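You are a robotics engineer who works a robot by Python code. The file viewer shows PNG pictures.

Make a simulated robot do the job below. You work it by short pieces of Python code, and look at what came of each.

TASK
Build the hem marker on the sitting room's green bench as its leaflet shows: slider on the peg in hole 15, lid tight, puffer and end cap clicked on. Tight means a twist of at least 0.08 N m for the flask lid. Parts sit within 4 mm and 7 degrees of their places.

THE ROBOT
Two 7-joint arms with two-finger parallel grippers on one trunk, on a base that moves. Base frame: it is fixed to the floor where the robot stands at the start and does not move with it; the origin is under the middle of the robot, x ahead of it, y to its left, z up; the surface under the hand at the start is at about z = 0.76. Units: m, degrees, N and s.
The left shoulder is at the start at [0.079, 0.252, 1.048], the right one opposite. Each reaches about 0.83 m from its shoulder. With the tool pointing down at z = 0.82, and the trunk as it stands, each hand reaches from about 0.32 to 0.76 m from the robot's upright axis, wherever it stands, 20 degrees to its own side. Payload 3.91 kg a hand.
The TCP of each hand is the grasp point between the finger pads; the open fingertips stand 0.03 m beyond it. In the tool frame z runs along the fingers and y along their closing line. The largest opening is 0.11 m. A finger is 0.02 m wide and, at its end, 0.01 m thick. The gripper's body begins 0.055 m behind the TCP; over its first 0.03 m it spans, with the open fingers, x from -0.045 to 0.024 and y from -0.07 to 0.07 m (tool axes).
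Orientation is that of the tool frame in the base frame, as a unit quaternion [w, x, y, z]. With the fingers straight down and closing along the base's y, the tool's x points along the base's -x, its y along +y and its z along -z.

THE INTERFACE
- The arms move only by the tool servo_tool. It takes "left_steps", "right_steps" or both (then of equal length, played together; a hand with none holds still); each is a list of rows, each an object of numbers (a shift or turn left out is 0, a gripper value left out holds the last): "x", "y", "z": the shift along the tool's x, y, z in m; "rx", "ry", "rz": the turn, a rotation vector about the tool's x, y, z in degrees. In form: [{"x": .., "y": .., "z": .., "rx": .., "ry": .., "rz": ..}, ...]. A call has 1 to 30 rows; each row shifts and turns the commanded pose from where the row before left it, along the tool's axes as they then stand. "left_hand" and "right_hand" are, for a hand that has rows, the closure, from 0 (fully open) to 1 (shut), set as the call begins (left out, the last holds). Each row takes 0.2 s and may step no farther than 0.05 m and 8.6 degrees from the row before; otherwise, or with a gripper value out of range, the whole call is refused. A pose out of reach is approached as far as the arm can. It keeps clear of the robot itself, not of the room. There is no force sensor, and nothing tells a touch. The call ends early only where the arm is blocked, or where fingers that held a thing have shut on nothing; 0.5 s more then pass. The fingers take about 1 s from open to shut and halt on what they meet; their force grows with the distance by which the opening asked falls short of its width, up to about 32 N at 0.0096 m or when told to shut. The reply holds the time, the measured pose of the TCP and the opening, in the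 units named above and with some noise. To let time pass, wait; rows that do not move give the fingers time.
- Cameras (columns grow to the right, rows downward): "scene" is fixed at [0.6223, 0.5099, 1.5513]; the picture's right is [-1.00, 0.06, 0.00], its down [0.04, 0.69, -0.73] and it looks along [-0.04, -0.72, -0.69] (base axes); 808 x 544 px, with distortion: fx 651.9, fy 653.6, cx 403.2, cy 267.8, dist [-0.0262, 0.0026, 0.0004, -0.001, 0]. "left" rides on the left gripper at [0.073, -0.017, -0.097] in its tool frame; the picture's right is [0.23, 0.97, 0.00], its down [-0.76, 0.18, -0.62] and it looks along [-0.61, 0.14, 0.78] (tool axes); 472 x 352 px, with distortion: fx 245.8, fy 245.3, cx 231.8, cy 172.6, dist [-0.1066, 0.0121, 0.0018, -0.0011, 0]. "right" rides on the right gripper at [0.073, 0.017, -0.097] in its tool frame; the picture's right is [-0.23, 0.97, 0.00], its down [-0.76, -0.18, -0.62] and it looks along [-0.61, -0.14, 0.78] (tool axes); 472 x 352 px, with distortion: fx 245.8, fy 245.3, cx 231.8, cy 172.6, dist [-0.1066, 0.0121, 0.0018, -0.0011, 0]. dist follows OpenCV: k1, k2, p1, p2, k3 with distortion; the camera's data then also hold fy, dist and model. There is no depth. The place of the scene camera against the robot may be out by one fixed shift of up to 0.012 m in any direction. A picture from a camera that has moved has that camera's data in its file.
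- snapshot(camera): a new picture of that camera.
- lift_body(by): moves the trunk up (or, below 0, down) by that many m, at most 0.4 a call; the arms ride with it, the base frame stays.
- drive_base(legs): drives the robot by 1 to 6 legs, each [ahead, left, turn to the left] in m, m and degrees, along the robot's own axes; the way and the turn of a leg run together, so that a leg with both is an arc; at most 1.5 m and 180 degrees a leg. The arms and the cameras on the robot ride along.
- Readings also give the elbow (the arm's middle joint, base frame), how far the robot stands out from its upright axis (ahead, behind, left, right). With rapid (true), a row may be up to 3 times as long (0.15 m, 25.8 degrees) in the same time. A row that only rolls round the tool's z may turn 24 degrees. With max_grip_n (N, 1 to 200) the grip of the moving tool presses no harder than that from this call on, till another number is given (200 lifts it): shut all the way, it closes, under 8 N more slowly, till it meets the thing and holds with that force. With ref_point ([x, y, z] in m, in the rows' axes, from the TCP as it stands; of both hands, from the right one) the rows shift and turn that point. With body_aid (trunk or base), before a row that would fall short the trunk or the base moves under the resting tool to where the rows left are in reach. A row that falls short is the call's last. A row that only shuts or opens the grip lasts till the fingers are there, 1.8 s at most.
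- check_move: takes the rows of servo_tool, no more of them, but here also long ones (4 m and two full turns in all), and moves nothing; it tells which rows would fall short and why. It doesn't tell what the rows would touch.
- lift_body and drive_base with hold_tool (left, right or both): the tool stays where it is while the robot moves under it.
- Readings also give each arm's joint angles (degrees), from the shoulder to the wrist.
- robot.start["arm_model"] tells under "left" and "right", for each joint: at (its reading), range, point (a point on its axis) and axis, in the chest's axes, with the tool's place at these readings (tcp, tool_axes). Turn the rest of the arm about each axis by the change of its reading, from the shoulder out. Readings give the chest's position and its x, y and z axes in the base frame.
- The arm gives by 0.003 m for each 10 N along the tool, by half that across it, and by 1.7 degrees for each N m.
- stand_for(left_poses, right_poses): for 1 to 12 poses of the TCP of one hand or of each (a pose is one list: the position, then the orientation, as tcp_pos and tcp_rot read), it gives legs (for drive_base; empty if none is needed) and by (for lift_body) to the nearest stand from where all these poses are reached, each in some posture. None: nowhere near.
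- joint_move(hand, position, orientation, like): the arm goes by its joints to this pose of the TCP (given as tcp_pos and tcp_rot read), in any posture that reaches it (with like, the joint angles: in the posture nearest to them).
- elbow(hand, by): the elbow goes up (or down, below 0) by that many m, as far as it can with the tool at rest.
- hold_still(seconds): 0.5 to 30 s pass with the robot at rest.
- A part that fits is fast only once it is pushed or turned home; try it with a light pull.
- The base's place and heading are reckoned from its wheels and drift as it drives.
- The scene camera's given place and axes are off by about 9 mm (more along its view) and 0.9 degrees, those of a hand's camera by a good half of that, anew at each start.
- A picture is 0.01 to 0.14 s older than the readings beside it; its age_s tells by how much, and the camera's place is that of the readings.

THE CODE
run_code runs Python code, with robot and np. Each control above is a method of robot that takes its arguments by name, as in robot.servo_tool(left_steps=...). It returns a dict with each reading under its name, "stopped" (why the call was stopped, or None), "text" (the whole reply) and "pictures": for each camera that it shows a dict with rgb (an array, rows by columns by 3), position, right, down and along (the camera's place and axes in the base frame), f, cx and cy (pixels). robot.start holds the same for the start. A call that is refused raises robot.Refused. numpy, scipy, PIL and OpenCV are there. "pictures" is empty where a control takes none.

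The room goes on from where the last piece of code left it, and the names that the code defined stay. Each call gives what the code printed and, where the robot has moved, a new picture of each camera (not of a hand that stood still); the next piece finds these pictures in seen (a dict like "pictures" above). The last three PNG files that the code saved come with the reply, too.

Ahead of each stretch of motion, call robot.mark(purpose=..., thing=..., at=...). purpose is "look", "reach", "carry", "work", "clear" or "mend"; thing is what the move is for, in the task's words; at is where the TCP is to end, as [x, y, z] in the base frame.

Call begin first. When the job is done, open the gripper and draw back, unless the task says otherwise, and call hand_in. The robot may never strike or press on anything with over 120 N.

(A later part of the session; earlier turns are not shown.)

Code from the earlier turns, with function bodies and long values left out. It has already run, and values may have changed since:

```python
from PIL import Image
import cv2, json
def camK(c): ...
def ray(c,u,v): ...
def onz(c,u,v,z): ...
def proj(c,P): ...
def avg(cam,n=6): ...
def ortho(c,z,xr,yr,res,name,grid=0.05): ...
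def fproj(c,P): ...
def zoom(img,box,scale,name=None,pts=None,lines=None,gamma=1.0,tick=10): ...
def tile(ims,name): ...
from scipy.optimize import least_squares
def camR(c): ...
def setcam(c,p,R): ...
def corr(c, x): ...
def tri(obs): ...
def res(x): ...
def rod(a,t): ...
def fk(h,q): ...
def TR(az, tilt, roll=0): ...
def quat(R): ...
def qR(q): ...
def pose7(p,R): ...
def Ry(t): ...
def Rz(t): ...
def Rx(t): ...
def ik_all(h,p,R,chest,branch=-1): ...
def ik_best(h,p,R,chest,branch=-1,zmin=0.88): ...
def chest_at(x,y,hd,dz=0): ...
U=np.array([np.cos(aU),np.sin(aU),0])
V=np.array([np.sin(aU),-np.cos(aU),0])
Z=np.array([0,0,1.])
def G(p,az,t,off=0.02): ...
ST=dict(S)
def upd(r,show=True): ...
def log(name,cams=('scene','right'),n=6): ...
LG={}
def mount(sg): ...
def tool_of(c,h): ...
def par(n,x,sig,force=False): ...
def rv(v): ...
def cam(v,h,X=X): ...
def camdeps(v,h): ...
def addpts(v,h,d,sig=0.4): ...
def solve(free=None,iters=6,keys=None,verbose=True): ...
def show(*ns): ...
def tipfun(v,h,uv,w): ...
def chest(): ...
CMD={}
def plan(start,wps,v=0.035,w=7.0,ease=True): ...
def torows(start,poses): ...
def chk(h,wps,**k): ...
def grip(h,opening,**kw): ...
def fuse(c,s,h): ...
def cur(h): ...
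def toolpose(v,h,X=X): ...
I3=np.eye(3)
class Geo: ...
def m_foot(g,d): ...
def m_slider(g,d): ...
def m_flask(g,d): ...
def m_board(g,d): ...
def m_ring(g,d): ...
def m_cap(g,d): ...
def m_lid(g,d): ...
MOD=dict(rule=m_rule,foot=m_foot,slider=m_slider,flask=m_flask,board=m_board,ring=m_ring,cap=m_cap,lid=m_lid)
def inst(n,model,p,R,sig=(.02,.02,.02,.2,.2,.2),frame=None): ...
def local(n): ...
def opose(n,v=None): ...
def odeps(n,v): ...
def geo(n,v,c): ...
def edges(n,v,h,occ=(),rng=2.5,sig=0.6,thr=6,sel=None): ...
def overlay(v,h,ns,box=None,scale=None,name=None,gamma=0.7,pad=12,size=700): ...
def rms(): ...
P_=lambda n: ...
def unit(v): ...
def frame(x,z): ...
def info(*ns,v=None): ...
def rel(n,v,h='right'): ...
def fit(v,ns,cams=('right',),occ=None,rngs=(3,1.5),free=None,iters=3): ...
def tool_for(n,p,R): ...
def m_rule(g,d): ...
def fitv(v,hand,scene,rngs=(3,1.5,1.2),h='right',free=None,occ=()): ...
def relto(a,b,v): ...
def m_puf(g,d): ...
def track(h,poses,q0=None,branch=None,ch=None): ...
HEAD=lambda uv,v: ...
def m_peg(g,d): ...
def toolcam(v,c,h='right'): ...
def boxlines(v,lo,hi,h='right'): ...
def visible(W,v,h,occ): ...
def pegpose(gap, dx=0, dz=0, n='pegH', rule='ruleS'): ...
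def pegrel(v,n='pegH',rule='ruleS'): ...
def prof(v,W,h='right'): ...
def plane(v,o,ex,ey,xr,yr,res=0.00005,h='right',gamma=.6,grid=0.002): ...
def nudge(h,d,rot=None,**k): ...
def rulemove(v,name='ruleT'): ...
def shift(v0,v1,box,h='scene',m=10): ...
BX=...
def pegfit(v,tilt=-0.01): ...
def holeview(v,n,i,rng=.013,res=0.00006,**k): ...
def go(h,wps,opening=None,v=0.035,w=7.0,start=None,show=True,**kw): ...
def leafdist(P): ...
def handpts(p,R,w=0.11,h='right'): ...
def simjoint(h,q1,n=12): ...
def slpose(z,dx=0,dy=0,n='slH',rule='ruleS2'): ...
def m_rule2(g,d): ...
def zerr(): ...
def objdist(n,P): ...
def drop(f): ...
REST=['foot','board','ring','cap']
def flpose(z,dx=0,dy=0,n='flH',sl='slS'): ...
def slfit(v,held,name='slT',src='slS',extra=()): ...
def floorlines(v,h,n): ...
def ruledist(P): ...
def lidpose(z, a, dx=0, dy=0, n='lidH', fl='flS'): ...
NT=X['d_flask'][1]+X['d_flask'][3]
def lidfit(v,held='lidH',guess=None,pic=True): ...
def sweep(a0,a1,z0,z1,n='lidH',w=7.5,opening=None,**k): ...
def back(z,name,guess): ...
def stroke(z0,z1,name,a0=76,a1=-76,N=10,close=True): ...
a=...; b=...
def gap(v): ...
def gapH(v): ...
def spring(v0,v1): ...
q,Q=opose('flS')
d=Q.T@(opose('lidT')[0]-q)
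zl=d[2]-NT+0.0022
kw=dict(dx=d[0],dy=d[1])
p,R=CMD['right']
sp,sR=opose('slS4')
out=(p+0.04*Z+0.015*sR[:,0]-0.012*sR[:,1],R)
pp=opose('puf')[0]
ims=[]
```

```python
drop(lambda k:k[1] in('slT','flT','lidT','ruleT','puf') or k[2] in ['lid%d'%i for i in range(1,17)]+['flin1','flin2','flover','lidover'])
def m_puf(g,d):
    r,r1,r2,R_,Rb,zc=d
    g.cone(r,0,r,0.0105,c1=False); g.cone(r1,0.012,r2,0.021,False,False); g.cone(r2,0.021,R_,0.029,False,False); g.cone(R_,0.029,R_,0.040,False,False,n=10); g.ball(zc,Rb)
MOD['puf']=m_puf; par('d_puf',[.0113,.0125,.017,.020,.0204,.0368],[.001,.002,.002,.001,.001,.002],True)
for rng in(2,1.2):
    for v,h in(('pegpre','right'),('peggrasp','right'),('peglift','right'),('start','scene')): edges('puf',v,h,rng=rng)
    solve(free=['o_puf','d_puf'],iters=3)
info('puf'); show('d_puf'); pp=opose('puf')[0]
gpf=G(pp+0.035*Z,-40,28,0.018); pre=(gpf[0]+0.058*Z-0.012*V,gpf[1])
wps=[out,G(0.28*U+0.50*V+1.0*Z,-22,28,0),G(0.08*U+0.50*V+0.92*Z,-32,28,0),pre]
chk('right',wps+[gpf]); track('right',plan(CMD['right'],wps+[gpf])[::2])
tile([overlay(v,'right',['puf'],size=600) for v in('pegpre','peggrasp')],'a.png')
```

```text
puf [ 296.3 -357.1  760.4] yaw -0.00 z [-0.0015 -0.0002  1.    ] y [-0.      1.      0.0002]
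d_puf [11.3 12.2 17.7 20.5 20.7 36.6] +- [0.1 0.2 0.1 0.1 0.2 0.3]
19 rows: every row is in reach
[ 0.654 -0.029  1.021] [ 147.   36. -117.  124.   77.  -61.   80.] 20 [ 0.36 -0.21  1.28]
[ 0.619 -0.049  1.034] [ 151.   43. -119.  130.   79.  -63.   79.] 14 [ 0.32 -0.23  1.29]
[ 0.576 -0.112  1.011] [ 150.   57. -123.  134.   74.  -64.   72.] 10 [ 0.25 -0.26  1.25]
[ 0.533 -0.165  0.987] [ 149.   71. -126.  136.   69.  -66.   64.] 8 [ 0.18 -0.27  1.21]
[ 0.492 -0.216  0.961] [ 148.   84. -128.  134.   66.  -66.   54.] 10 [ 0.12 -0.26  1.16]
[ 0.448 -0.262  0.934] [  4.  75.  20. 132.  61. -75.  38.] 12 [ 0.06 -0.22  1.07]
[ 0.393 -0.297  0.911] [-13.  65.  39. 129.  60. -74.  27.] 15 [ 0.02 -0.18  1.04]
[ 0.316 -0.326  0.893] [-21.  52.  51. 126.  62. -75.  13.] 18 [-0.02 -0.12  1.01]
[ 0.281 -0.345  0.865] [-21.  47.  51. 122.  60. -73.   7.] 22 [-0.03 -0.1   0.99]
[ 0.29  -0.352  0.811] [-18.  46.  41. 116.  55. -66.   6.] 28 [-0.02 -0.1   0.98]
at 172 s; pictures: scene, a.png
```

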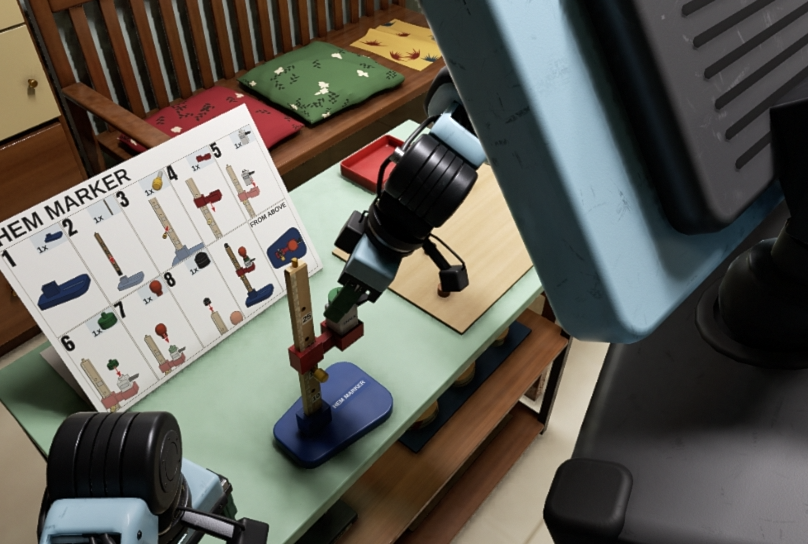

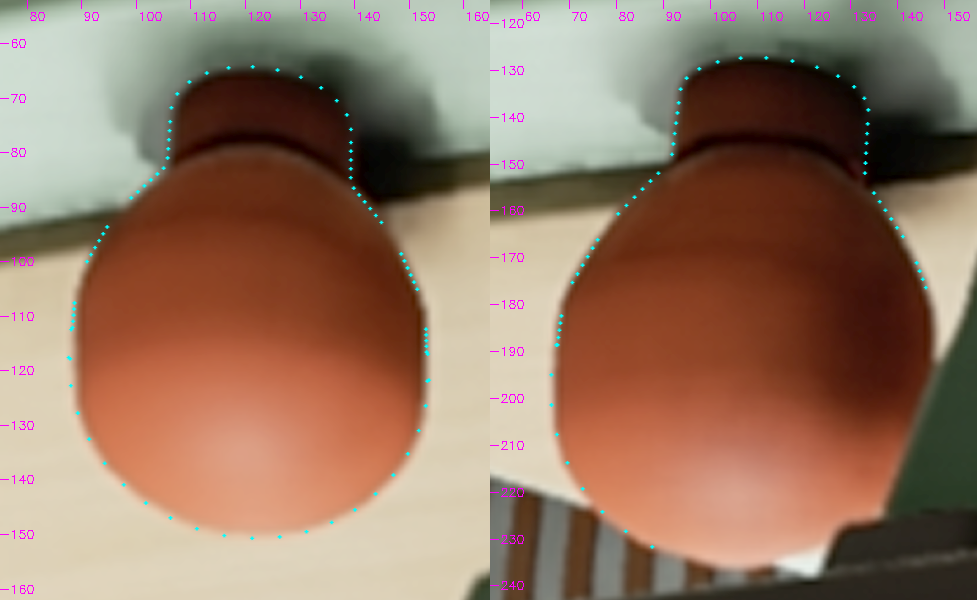

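```python
go('right',[out,G(0.36*U+0.495*V+1.025*Z,-20,28,0)],v=0.03,show=False)
robot.mark(purpose='reach',thing='puffer',at=list(map(float,gpf[0])))
go('right',[G(0.24*U+0.53*V+0.985*Z,-24,28,0),G(0.08*U+0.51*V+0.92*Z,-32,28,0),pre],opening=0.068); e=log('pufpre',n=12)
fitv('pufpre',REST+['puf'],[],rngs=(3,1.5,1.2)); info('puf'); show('v_pufpreright')
def m_flask2(g,d):
    w,h,nl,nw,nz,nw0,nz0=d
    g.box(0,w,w,0,h); g.seg((w/2,nw0/2,nz0),(nl,nw/2,nz)); g.seg((w/2,-nw0/2,nz0),(nl,-nw/2,nz)); g.seg((nl,-nw/2,nz),(nl,nw/2,nz)); g.solid(((nl+w/2)/2,0,nz-0.002),((nl-w/2)/2,nw/2,0.002))
def newasm(k):
    inst('ruleS'+k,'rule2',*opose('ruleS4'),sig=(.0003,.0005,.0003,.02,.02,.02)); inst('slS'+k,'slider',*local('slS4'),sig=(.0003,.0003,.0005,.02,.02,.02),frame='ruleS'+k)
    inst('flS'+k,'flask',*local('flS'),sig=(.0004,.0004,.001,.015,.015,.03),frame='slS'+k); inst('pegS'+k,'peg',*local('pegS4'),sig=(.001,.002,.002,.08,1e-3,.05),frame='ruleS'+k)
    inst('lidS'+k,'lid',[0,0,0.051],I3,sig=(.0003,.0003,.002,.005,.005,1e-4),frame='flS'+k)
    return [n+'S'+k for n in('rule','sl','fl','peg','lid')]
def report(k):
    relto('ruleS'+k,'foot',None); relto('slS'+k,'ruleS'+k,None); relto('flS'+k,'slS'+k,None); relto('lidS'+k,'flS'+k,None); relto('lidS'+k,'foot',None); print('peg',local('pegS'+k)[0])
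ASM=newasm('5'); fitv('pufpre',[],ASM,rngs=(3,2,1.5,1.2),free=['o_'+n for n in ASM]); report('5')
tile([overlay('pufpre','scene',ASM,box=(275,250,385,390),size=800),overlay('pufpre','right',['puf'],size=600)],'a.png')
```

```text
err mm [ 1.02 -0.35 -0.4 ] deg [ 0.02 -0.22  0.44]
{'time': 177.0, 'left_tcp_pos': [0.8076, 0.2757, 0.9475], 'left_grip_width': 0.1101, 'left_joint angles': [95.0, 44.8, -65.6, 110.9, 79.5, -103.8, 61.6], 'right_tcp_pos': [0.282, -0.3422, 0.8679], 'right_grip_width': 0.0681, 'right_joint angles': [133.4, 122.6, -120.5, 122.3, 65.4, -55.1, 17.5]}
  err mm [ 1.29  1.97 -1.24] deg [-0.07 -0.13  0.33]
puf [ 296.3 -357.1  760.4] yaw -0.00 z [-0.0019 -0.0004  1.    ] y [-0.      1.      0.0004]
v_pufpreright [ 0.6 -0.6 -0.1 -0.9 -0.5 -0.8] +- [0.3 0.3 0.3 1.1 0.9 0.9]
ruleS5 in foot [ -0.32   0.08 -33.36] deg [-0.05  1.02  0.17]
slS5 in ruleS5 [ -0.11   0.04 132.74] deg [ 0.42  0.92 -0.15]
flS5 in slS5 [59.96 -0.23  4.51] deg [-0.42  0.19  0.55]
lidS5 in flS5 [-0.33  0.36 52.35] deg [-0.09 -0.03  0.  ]
lidS5 in foot [ 63.6    0.41 154.17] deg [-0.13  2.1   0.57]
peg [ 0.0007 -0.0315  0.1255]
at 177 s; pictures: scene, right, a.png
```

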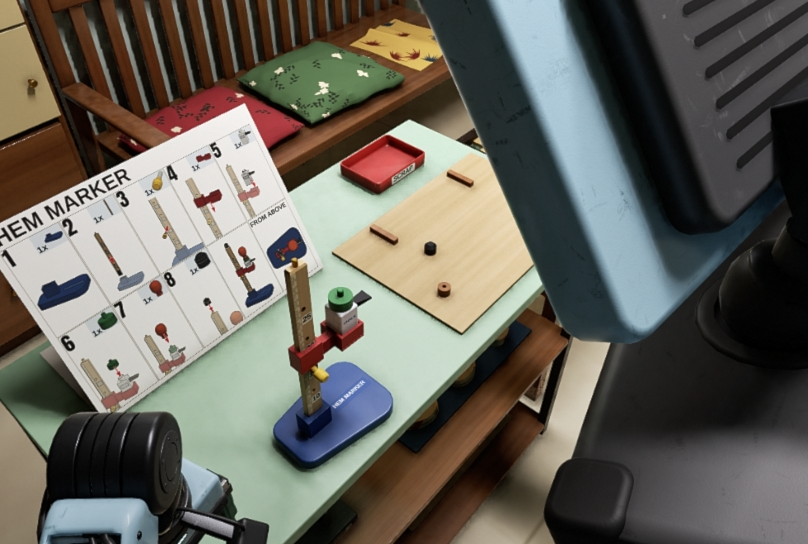

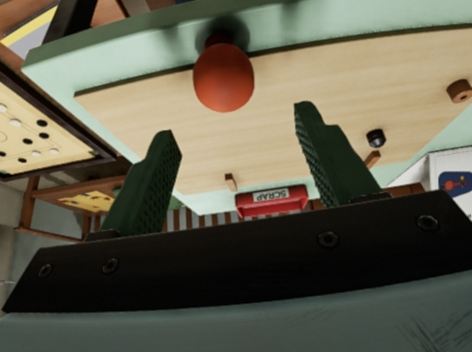

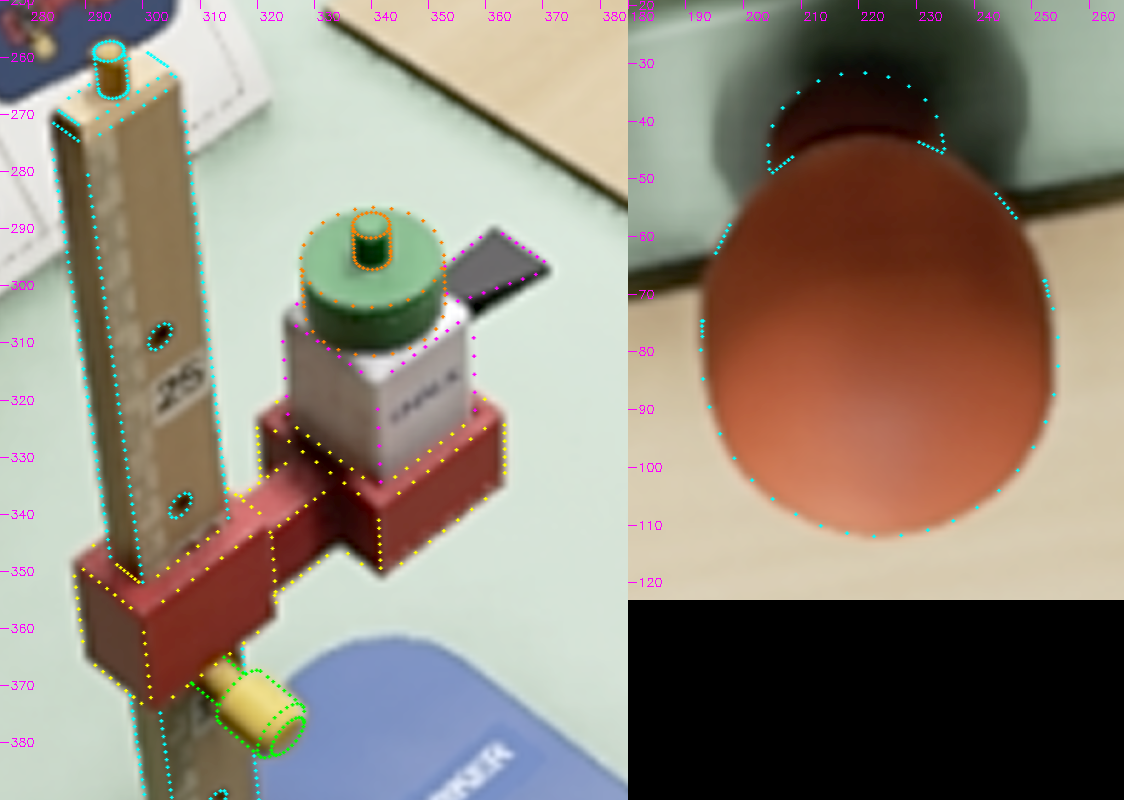

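```python
pp=opose('puf')[0]; gpf=G(pp+0.035*Z,-40,28,0.018)
go('right',[(gpf[0]+0.025*Z-0.003*V,gpf[1]),gpf],start=toolpose('pufpre','right'),v=0.018); e=log('pufgrasp',('right',),n=8)
fitv('pufgrasp',REST+['puf'],[],rngs=(3,1.5,1.2)); p,R=rel('puf','pufgrasp'); print(p+0.035*R[:,2],R[:,2])
overlay('pufgrasp','right',['puf'],size=800,pad=40,name='a.png');
```

```text
{'time': 178.5, 'left_tcp_pos': [0.8075, 0.2756, 0.9475], 'left_grip_width': 0.1101, 'left_joint angles': [95.1, 44.8, -65.5, 110.9, 79.5, -103.9, 61.7], 'right_tcp_pos': [0.2883, -0.3536, 0.8117], 'right_grip_width': 0.0681, 'right_joint angles': [135.6, 117.9, -132.4, 115.5, 59.9, -45.7, 21.2]}
  err mm [-1.68 -1.79  0.09] deg [-0.07  0.11 -0.26]
[0.0005 0.002  0.0186] [-0.4681 -0.0037 -0.8837]
at 178 s; pictures: scene, right, a.png
```

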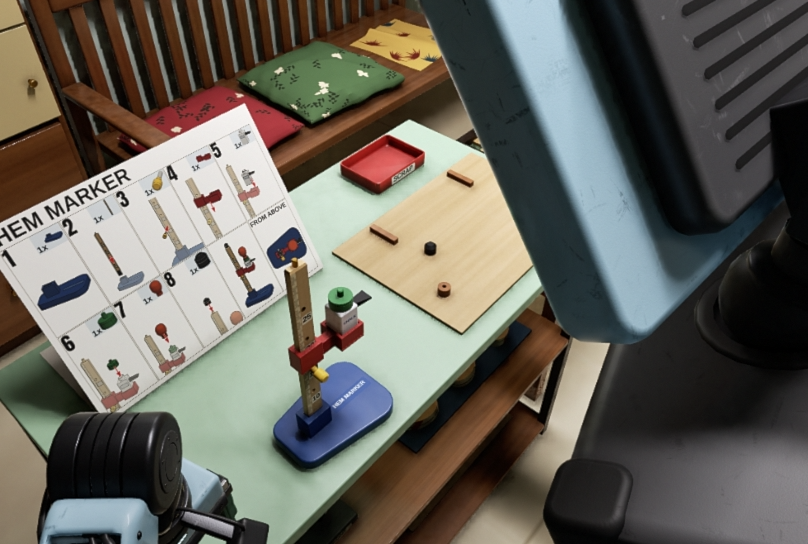

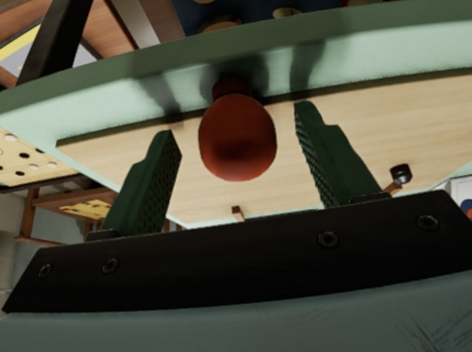

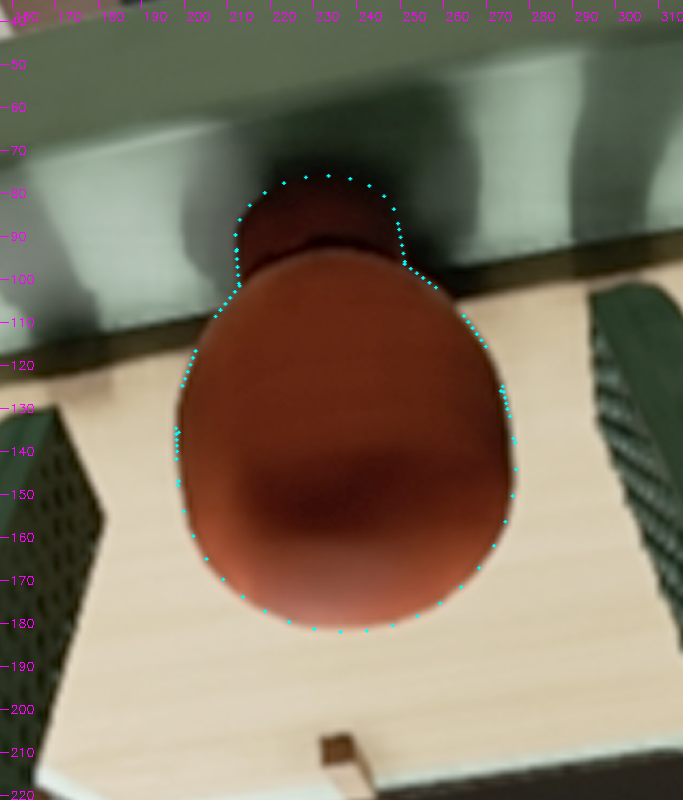

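```python
import inspect, time
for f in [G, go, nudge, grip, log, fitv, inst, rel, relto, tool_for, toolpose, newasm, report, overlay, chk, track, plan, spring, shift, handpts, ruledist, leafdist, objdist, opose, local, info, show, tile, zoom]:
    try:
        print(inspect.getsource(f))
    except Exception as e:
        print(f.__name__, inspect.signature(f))
```

```text
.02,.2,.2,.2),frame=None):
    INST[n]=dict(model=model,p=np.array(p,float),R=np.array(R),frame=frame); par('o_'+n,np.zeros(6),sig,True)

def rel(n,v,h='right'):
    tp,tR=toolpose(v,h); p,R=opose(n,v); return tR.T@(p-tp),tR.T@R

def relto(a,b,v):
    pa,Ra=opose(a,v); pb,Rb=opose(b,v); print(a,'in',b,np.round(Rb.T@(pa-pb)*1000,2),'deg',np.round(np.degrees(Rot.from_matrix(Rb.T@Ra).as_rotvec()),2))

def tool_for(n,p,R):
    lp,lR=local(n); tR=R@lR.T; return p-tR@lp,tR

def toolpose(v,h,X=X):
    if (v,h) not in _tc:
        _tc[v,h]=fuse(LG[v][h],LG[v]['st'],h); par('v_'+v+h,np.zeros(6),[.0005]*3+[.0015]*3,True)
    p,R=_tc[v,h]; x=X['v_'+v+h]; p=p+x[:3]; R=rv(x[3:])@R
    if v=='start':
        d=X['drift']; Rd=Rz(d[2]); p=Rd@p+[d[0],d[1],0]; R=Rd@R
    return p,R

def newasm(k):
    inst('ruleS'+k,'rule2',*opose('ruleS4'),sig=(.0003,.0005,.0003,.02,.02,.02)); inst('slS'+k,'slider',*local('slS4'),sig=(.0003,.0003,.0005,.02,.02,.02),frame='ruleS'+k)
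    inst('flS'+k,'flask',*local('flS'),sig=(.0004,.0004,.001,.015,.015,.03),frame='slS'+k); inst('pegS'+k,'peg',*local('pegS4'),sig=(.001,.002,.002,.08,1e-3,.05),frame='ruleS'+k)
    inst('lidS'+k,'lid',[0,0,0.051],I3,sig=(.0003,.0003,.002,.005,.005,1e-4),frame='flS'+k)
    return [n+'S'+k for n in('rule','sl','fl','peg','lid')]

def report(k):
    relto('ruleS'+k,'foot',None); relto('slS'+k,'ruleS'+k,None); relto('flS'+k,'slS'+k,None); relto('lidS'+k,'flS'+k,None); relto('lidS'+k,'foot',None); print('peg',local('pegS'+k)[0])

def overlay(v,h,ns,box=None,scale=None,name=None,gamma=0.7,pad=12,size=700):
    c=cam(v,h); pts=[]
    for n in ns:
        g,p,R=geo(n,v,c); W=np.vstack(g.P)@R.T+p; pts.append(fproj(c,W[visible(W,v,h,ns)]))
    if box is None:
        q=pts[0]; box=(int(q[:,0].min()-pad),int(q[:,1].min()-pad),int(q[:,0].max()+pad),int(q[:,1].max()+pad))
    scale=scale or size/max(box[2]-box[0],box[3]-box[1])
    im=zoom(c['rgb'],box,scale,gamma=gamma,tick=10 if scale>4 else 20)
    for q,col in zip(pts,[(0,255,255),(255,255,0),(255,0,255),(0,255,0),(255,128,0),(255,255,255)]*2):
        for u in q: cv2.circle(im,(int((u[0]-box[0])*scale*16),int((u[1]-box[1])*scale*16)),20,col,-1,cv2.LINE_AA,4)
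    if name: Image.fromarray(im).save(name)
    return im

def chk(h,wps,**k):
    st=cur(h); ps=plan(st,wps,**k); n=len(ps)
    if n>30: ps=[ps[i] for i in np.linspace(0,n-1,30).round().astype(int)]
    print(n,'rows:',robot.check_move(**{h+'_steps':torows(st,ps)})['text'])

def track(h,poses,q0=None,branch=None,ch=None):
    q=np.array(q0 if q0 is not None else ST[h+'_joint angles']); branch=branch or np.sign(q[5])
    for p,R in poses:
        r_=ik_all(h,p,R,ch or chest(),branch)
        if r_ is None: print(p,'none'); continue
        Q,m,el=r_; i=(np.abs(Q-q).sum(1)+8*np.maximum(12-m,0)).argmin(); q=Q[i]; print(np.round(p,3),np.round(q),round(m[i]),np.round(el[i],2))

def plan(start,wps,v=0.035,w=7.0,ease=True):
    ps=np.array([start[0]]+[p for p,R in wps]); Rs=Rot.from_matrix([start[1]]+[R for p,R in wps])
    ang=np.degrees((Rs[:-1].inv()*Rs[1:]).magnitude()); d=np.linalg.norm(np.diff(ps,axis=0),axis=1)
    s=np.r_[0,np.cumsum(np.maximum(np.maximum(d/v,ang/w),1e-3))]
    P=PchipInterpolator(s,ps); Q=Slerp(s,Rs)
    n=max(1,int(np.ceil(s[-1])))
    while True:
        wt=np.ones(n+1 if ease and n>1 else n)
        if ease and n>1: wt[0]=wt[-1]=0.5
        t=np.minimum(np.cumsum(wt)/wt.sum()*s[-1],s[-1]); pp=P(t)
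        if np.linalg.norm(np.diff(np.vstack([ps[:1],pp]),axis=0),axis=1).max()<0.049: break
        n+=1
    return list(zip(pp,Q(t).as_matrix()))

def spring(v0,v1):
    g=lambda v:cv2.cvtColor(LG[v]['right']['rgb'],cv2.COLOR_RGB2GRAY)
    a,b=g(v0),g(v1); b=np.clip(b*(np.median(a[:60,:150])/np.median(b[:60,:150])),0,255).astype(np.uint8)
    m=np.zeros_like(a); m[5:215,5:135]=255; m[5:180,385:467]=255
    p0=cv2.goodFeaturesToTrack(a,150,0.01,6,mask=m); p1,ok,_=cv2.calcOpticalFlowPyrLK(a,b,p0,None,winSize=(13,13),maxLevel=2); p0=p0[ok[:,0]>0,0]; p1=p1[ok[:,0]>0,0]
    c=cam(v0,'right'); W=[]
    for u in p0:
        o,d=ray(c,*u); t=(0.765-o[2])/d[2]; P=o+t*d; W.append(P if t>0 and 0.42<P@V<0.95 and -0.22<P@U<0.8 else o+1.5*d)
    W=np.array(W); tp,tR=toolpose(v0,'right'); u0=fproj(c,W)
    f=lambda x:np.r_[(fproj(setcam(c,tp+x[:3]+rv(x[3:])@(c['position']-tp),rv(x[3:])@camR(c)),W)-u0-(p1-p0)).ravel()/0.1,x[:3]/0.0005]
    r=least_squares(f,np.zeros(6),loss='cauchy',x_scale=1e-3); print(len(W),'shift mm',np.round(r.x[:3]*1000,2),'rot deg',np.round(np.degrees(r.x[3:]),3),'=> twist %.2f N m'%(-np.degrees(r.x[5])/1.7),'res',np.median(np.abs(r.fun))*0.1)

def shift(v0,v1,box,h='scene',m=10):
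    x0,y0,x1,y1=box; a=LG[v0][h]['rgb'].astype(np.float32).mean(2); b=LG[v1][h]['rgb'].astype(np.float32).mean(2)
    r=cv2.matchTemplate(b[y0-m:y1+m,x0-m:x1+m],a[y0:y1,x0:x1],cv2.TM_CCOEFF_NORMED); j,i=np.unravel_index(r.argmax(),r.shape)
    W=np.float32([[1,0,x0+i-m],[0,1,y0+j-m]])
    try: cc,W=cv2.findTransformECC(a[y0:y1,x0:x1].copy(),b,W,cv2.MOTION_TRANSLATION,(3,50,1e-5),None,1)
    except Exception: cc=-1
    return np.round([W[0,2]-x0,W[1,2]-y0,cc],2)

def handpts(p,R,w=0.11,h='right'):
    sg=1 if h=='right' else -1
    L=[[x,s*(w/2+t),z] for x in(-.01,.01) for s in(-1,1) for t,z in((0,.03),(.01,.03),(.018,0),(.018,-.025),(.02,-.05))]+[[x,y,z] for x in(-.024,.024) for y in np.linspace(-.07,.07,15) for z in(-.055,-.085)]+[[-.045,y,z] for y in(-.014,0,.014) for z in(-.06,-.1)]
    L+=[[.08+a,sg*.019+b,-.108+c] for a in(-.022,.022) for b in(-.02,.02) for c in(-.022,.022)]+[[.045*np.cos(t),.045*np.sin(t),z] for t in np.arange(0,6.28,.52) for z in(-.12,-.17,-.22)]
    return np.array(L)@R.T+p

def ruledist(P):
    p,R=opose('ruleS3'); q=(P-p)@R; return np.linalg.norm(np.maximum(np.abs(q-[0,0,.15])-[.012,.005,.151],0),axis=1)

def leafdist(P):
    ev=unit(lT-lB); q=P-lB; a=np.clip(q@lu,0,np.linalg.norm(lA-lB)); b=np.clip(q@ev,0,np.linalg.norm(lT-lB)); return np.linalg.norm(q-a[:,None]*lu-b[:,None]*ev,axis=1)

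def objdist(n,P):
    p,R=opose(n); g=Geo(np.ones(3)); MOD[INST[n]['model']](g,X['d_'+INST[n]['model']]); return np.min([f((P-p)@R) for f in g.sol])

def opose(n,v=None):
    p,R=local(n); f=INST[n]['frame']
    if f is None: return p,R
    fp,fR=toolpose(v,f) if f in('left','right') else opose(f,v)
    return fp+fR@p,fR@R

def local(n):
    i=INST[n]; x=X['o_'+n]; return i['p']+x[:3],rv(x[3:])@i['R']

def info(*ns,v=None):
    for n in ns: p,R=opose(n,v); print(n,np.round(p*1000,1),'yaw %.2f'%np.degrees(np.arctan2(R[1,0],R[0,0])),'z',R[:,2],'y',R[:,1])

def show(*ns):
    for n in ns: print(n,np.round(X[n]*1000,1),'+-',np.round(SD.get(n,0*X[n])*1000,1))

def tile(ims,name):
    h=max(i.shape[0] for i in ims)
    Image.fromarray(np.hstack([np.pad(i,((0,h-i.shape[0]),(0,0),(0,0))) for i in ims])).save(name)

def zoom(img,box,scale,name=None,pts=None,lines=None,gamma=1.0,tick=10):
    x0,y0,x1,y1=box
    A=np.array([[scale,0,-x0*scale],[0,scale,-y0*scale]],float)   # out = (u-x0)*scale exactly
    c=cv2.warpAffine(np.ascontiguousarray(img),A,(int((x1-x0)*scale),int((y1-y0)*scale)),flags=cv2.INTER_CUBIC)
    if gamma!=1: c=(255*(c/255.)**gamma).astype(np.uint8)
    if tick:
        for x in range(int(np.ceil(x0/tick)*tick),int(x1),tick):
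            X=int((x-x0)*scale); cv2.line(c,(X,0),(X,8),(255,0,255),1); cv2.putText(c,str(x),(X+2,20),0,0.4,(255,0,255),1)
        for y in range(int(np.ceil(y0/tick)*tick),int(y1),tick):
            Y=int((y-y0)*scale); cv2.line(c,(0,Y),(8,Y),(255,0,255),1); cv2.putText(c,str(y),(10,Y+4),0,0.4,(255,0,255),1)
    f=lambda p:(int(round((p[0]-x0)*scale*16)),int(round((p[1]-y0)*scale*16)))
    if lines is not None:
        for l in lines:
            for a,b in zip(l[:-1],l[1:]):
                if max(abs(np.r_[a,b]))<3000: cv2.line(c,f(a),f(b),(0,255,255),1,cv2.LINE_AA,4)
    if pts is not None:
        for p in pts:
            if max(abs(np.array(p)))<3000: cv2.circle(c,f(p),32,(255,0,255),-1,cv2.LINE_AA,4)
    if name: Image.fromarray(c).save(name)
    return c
at 178 s; pictures: none, as the robot has not moved
```

```python
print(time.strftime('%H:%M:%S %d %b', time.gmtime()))
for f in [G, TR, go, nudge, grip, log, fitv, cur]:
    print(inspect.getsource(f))
a=overlay('pufgrasp','right',['puf'],box=(100,60,380,340),size=700); b=overlay('pufgrasp','scene',['puf'],pad=50,size=700)
tile([a,b],'a.png')
```

```text
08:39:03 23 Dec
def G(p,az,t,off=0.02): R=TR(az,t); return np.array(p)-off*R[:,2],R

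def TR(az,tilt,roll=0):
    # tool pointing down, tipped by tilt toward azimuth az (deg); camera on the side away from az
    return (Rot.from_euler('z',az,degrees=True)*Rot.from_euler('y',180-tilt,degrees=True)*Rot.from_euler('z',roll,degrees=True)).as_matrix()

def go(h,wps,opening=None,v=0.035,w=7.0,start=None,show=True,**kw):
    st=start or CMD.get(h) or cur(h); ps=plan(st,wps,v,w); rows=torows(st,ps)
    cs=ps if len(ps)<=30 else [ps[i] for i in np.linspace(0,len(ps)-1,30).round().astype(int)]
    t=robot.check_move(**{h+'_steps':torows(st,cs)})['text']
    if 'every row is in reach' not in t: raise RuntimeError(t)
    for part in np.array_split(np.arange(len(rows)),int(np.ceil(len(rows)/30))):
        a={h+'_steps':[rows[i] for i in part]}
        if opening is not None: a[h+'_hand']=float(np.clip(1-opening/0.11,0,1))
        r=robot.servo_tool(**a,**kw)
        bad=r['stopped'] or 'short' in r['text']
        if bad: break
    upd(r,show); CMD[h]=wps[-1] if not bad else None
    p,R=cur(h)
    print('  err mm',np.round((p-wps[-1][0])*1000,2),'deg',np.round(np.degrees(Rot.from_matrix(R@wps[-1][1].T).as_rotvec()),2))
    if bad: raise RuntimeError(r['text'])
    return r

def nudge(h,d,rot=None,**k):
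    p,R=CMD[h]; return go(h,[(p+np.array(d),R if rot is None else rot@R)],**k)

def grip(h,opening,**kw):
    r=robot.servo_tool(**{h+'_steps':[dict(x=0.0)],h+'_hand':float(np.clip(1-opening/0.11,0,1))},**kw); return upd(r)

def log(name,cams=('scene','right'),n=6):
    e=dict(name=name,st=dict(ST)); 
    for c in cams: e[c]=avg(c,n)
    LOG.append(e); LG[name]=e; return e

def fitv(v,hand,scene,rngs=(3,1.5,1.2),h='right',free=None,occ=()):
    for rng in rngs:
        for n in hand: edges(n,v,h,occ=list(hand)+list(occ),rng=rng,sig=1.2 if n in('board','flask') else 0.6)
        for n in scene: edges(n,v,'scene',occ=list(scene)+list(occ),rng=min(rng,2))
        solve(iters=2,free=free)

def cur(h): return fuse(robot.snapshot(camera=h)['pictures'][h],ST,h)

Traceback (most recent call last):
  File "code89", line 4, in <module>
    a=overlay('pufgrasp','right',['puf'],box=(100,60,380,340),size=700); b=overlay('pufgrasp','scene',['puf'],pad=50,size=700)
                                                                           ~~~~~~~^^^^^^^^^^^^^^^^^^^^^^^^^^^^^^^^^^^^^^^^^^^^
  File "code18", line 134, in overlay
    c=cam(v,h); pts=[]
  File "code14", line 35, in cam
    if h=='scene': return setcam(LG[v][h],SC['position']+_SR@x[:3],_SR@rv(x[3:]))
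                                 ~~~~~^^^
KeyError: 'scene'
at 178 s; pictures: none, as the robot has not moved
```

```python
a=overlay('pufgrasp','right',['puf'],box=(0,0,472,352),scale=2,name='a.png')
Image.fromarray(robot.snapshot(camera='scene')['pictures']['scene']['rgb']).save('b.png')
print(rel('puf','pufgrasp')); print(CMD['right'], gpf); show('d_puf','d_cap','d_lid')
```

```text
(array([0.0169, 0.0021, 0.0496]), array([[-0.6756,  0.5696, -0.4681],
       [ 0.6461,  0.7633, -0.0037],
       [ 0.3552, -0.3049, -0.8837]]))
(array([ 0.2898, -0.3517,  0.8113]), array([[-0.6764,  0.6428,  0.3596],
       [ 0.5675,  0.766 , -0.3018],
       [-0.4695, -0.    , -0.8829]])) (array([ 0.2898, -0.3517,  0.8113]), array([[-0.6764,  0.6428,  0.3596],
       [ 0.5675,  0.766 , -0.3018],
       [-0.4695, -0.    , -0.8829]]))
d_puf [11.3 12.2 17.7 20.5 20.7 36.7] +- [0.1 0.1 0.1 0.1 0.1 0.2]
d_cap [10.6 13.7  5.9 18.8] +- [0.1 0.1 0.1 0.1]
d_lid [14.9 14.3  3.8 23.5] +- [0.1 0.1 0.  0.2]
at 178 s; pictures: a.png, b.png
```

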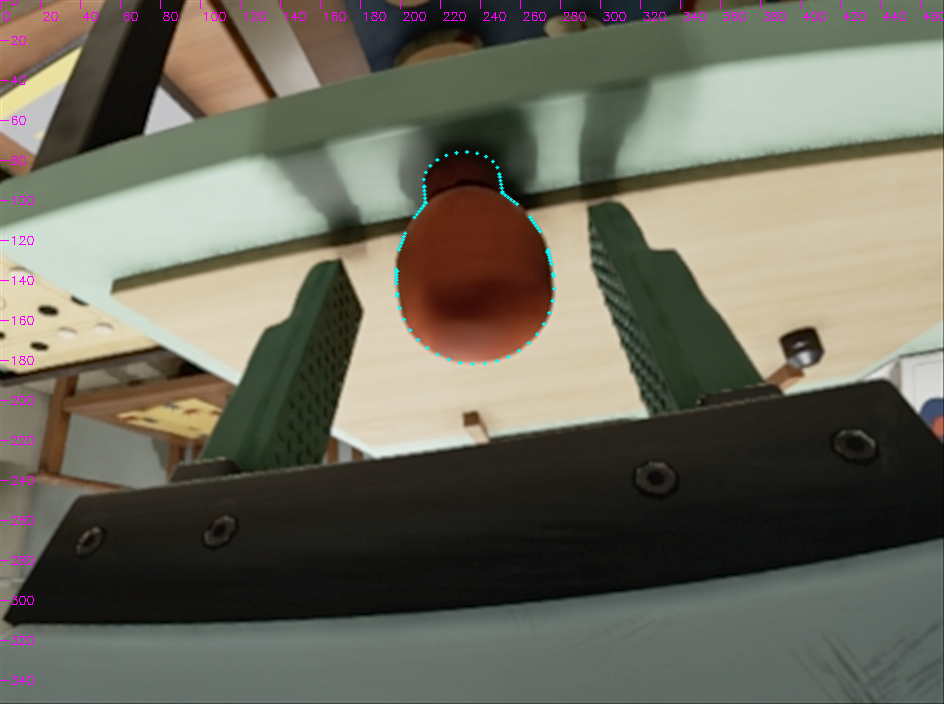

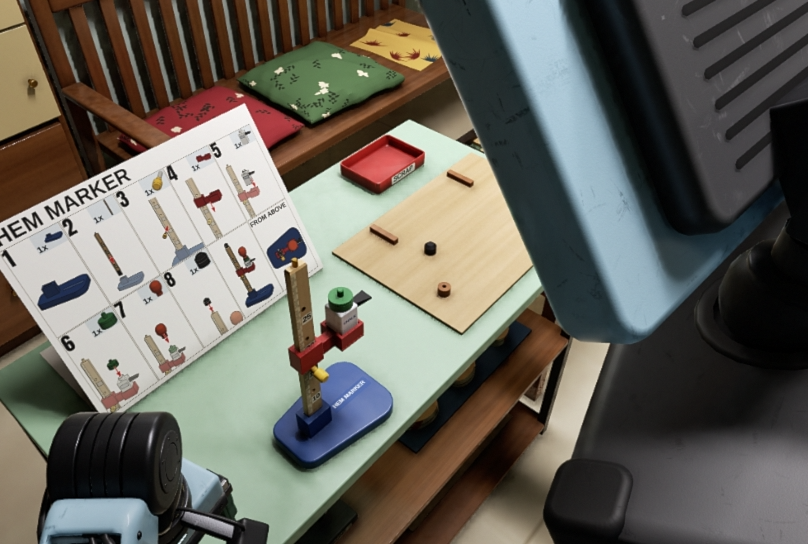

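```python
nudge('right',0.002*CMD['right'][1][:,1],opening=0.052)
grip('right',0.0,max_grip_n=26)
log('pufheld',('right',),6)
p,R=rel('puf','pufgrasp'); p[1]=0
inst('pufH','puf',p,R,sig=(.002,.001,.002,.05,.05,.05),frame='right')
fitv('pufheld',['pufH'],[],free=['o_pufH'])
p,R=local('pufH'); print(p,R[:,2]); info('pufH','puf',v='pufheld')
overlay('pufheld','right',['pufH'],pad=40,name='a.png');
```

```text
{'time': 179.2, 'left_tcp_pos': [0.8075, 0.2756, 0.9476], 'left_grip_width': 0.1101, 'left_joint angles': [95.1, 44.8, -65.5, 110.9, 79.5, -103.9, 61.7], 'right_tcp_pos': [0.2896, -0.3521, 0.8136], 'right_grip_width': 0.0519, 'right_joint angles': [135.6, 117.9, -132.3, 115.8, 59.7, -45.9, 21.6]}
  err mm [-1.55 -1.86  1.65] deg [-0.09 -0.03 -0.23]
{'time': 180.2, 'left_tcp_pos': [0.8075, 0.2757, 0.9476], 'left_grip_width': 0.1101, 'left_joint angles': [95.1, 44.8, -65.5, 110.9, 79.5, -103.9, 61.7], 'right_tcp_pos': [0.2896, -0.3519, 0.8128], 'right_grip_width': 0.0395, 'right_joint angles': [135.6, 117.8, -132.5, 115.9, 59.5, -45.8, 21.9]}
[0.0172 0.0003 0.0492] [-0.4596 -0.0097 -0.8881]
pufH [ 295.7 -356.6  760.9] yaw 0.00 z [-0.0132  0.0015  0.9999] y [-0.      1.     -0.0015]
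puf [ 296.2 -357.2  760.3] yaw -0.00 z [-0.0021 -0.0006  1.    ] y [-0.      1.      0.0006]
at 180 s; pictures: scene, right, a.png
```

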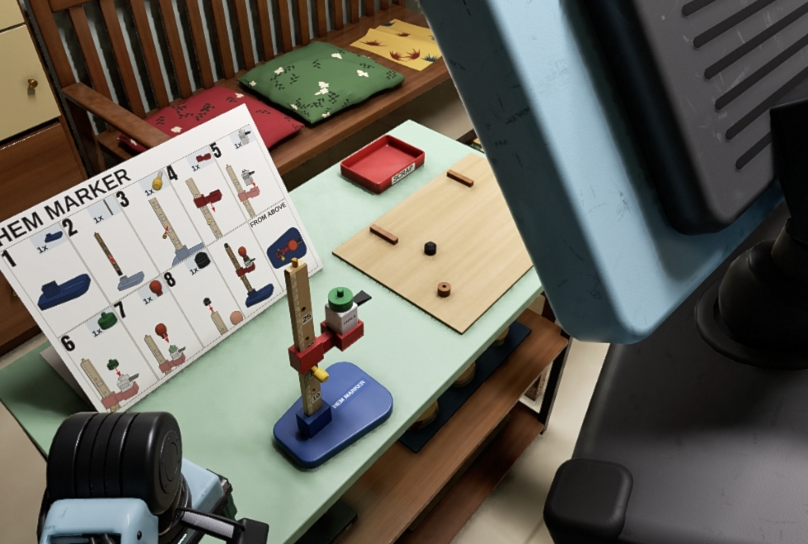

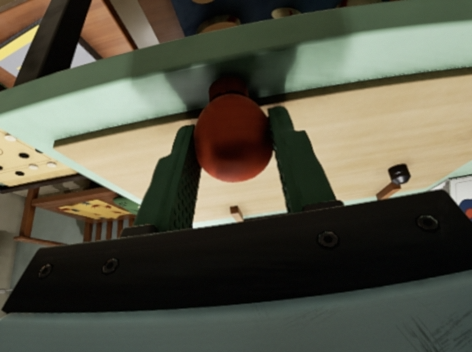

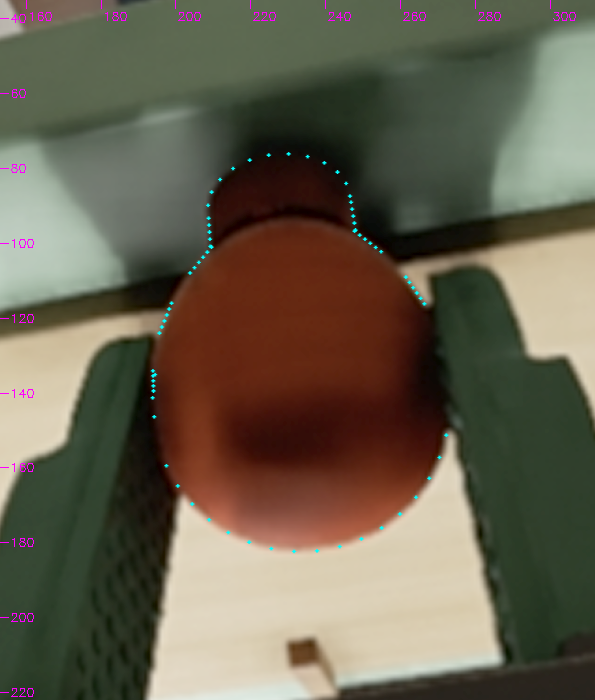

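```python
pl,Rl=opose('lidS5'); print(pl,Rl[:,2], pl@U, pl@V)
def over(held,p,zax,az):
    # tool pose that puts the held part's origin at p with its axis along zax, tool tipped toward az
    lp,lR=local(held); a=lR[:,2]; t=np.degrees(np.arctan2(-a[0],-a[2])); R=TR(az,t); w=R@a
    c=np.cross(w,zax); R=rv(c/np.linalg.norm(c)*np.arcsin(np.linalg.norm(c)))@R
    return p-R@lp,R
for az in (20,30,40,50,60,70):
    T=over('pufH',pl+0.0144*Rl[:,2],Rl[:,2],az); P=handpts(*T,w=0.06)
    print('az',az,'rule clear',round(ruledist(P).min(),4),'leaf',round(leafdist(P).min(),3))
    track('right',[T])
az=45
T=over('pufH',pl+0.034*Rl[:,2],Rl[:,2],az); T1=over('pufH',pl+0.06*Rl[:,2]-0.012*U,Rl[:,2],az-3)
p0,R0=CMD['right']
wps=[(p0+[0,0,0.035],R0),G(0.08*U+0.51*V+0.92*Z,-32,28,0),G(0.24*U+0.53*V+1.02*Z,-10,28,0),G(0.38*U+0.52*V+1.08*Z,20,28,0),T1,T]
print(np.array([[p@U,p@V,p[2]] for p,R in wps]))
chk('right',wps); track('right',plan(CMD['right'],wps)[::2])
```

```text
[ 0.6728 -0.0328  0.9679] [-0.0242 -0.0271  0.9993] 0.43616842597588334 0.5133086654284014
az 20 rule clear 0.0272 leaf 0.285
[ 0.664 -0.037  1.034] [ 147.   43. -118.  118.   96.  -48.   24.] 23 [ 0.32 -0.23  1.27]
az 30 rule clear 0.033 leaf 0.285
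[ 0.665 -0.038  1.034] [ 139.   46. -109.  115.  100.  -52.    9.] 29 [ 0.32 -0.24  1.24]
az 40 rule clear 0.0388 leaf 0.283
[ 0.665 -0.039  1.034] [ 139.   45. -110.  112.  108.  -52.   -8.] 31 [ 0.32 -0.24  1.24]
az 50 rule clear 0.0403 leaf 0.283
[ 0.666 -0.04   1.034] [ 139.   45. -111.  108.  115.  -53.  -24.] 31 [ 0.33 -0.24  1.24]
az 60 rule clear 0.0344 leaf 0.282
[ 0.667 -0.041  1.034] [ 138.   43. -111.  104.  122.  -57.  -38.] 32 [ 0.34 -0.24  1.24]
az 70 rule clear 0.0287 leaf 0.278
[ 0.669 -0.041  1.034] [ 137.   42. -110.  100.  126.  -61.  -51.] 33 [ 0.35 -0.24  1.24]
[[-0.0564  0.4518  0.8463]
 [ 0.08    0.51    0.92  ]
 [ 0.24    0.53    1.02  ]
 [ 0.38    0.52    1.08  ]
 [ 0.4129  0.5126  1.0791]
 [ 0.4258  0.513   1.0531]]
21 rows: every row is in reach
[ 0.291 -0.35   0.83 ] [-42.  60.  50. 117.  61. -50.  19.] 24 [-0.03 -0.14  1.08]
[ 0.313 -0.342  0.874] [-41.  61.  56. 122.  65. -58.  19.] 22 [-0.03 -0.15  1.08]
[ 0.383 -0.313  0.9  ] [-39.  72.  55. 126.  63. -61.  31.] 18 [ 0.01 -0.19  1.1 ]
[ 0.442 -0.281  0.931] [-48.  84.  65. 128.  66. -61.  39.] 16 [ 0.06 -0.23  1.13]
[ 0.488 -0.246  0.968] [ 38.  79.  -8. 129.  68. -76.  34.] 15 [ 0.1  -0.25  1.09]
[ 0.531 -0.207  1.005] [ 62.  67. -22. 128.  69. -90.  30.] 16 [ 0.17 -0.25  1.05]
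[ 0.575 -0.161  1.038] [  73.   52.  -25.  125.   70. -103.   25.] 12 [ 0.25 -0.25  1.02]
[ 0.619 -0.106  1.07 ] [  86.   43.  -35.  120.   75. -103.   20.] 12 [ 0.32 -0.24  1.05]
[ 0.643 -0.072  1.08 ] [  90.   37.  -37.  115.   78. -103.   10.] 12 [ 0.36 -0.23  1.05]
[ 0.652 -0.055  1.079] [  90.   35.  -38.  112.   82. -102.   -2.] 13 [ 0.37 -0.22  1.05]
[ 0.665 -0.04   1.053] [  87.   32.  -38.  109.   81. -100.  -10.] 15 [ 0.38 -0.21  1.03]
at 180 s; pictures: scene
```

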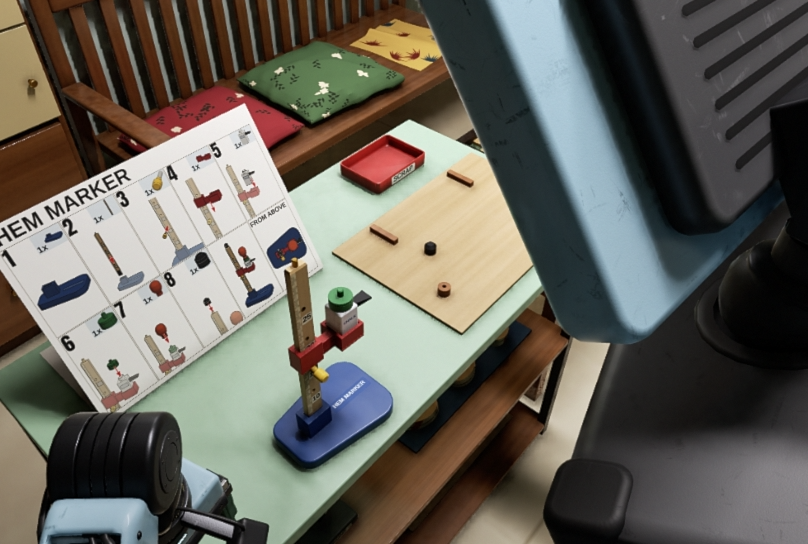

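```python
Tf=over('pufH',pl+0.0144*Rl[:,2],Rl[:,2],az)
robot.mark(purpose='carry',thing='puffer',at=[float(x) for x in Tf[0]])
go('right',wps)
log('pufover',('scene','right'),8)
inst('pufH2','puf',*local('pufH'),sig=(.0005,.0003,.0005,.015,.015,.015),frame='right')
ASM=newasm('6')
fitv('pufover',['pufH2']+ASM+['foot'],['pufH2']+ASM+REST)
report('6'); relto('pufH2','lidS6','pufover'); print(local('pufH2')[0],local('pufH2')[1][:,2])
tile([overlay('pufover','right',['lidS6','pufH2','flS6','slS6','ruleS6'],pad=60),overlay('pufover','scene',['lidS6','pufH2','flS6','slS6','ruleS6'],pad=60)],'a.png')
```

```text
{'time': 184.8, 'left_tcp_pos': [0.8075, 0.2756, 0.9476], 'left_grip_width': 0.1101, 'left_joint angles': [95.1, 44.8, -65.5, 110.9, 79.5, -103.9, 61.7], 'right_tcp_pos': [0.6658, -0.044, 1.0553], 'right_grip_width': 0.0395, 'right_joint angles': [135.1, 46.5, -101.9, 109.4, 109.7, -59.0, -14.2]}
  err mm [ 0.42 -3.23  1.73] deg [-0.02 -0.06 -0.16]
ruleS6 in foot [ -0.35  -0.   -33.1 ] deg [0.01 0.97 0.72]
slS6 in ruleS6 [ -0.11   0.03 132.67] deg [ 0.25  1.15 -0.56]
flS6 in slS6 [60.14 -0.39  4.47] deg [-0.84 -0.25 -0.13]
lidS6 in flS6 [-0.19  0.36 52.  ] deg [-0.08 -0.07  0.  ]
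lidS6 in foot [ 63.56   0.67 153.77] deg [-0.67  1.8   0.04]
peg [ 0.0006 -0.0298  0.1262]
pufH2 in lidS6 [ 2.06  2.11 35.42] deg [   0.7     0.67 -140.8 ]
[0.0172 0.0002 0.0495] [-0.4688 -0.0081 -0.8832]
at 185 s; pictures: scene, right, a.png
```

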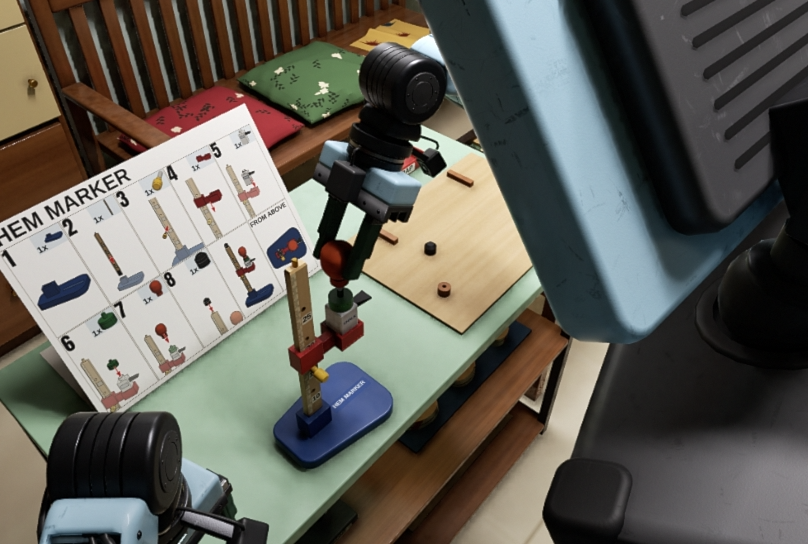

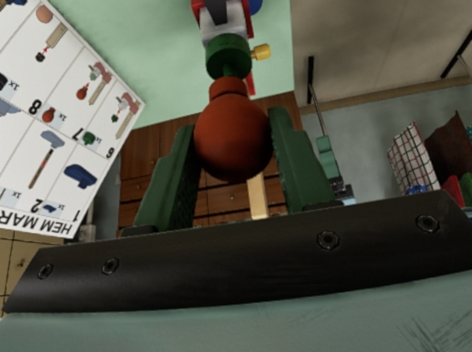

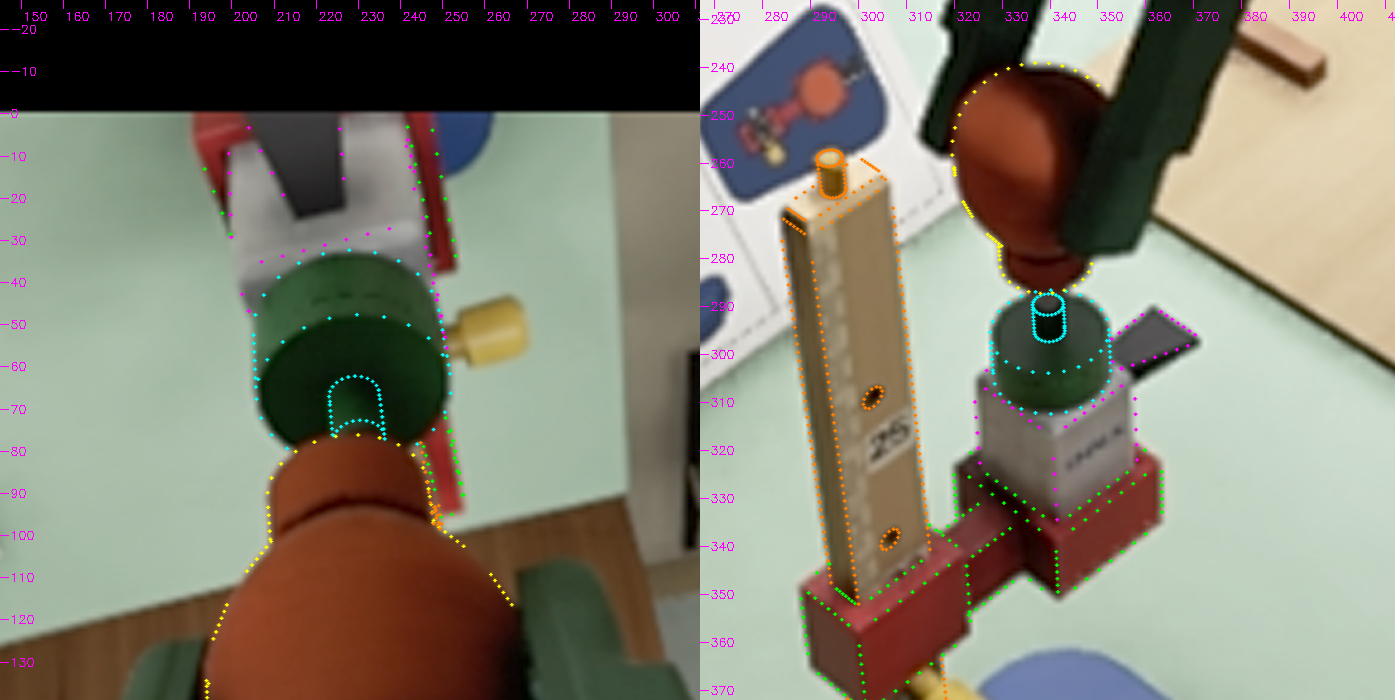

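```python
pl,Rl=opose('lidS6')
T=over('pufH2',pl+0.026*Rl[:,2],Rl[:,2],az)
go('right',[T],start=toolpose('pufover','right'),v=0.005)
log('pufover2',('scene','right'),8)
fitv('pufover2',['pufH2']+ASM+['foot'],['pufH2']+ASM+REST)
report('6'); relto('pufH2','lidS6','pufover2'); print(local('pufH2')[0],local('pufH2')[1][:,2])
tile([overlay('pufover2','right',['lidS6','pufH2','flS6','slS6','ruleS6'],pad=40),overlay('pufover2','scene',['lidS6','pufH2','flS6','slS6','ruleS6'],pad=40)],'a.png')
```

```text
{'time': 185.7, 'left_tcp_pos': [0.8076, 0.2757, 0.9476], 'left_grip_width': 0.1101, 'left_joint angles': [95.1, 44.8, -65.5, 110.9, 79.5, -103.9, 61.7], 'right_tcp_pos': [0.6646, -0.04, 1.046], 'right_grip_width': 0.0395, 'right_joint angles': [134.0, 46.3, -102.1, 109.6, 109.3, -58.3, -13.9]}
  err mm [-1.08  1.21  0.59] deg [-0.1   0.27 -0.18]
ruleS6 in foot [ -0.39  -0.08 -32.99] deg [0.03 0.96 0.74]
slS6 in ruleS6 [ -0.12   0.02 132.69] deg [ 0.18  1.06 -0.66]
flS6 in slS6 [60.21 -0.42  4.31] deg [-0.81 -0.18  0.  ]
lidS6 in flS6 [-0.28  0.38 52.11] deg [-0.08 -0.12  0.  ]
lidS6 in foot [ 63.42   0.47 153.94] deg [-0.69  1.72  0.1 ]
peg [ 0.0009 -0.0296  0.1257]
pufH2 in lidS6 [ 0.8  -0.76 26.42] deg [   0.42   -0.25 -140.84]
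[0.0173 0.0002 0.0495] [-0.471  -0.0071 -0.8821]
at 186 s; pictures: scene, right, a.png
```

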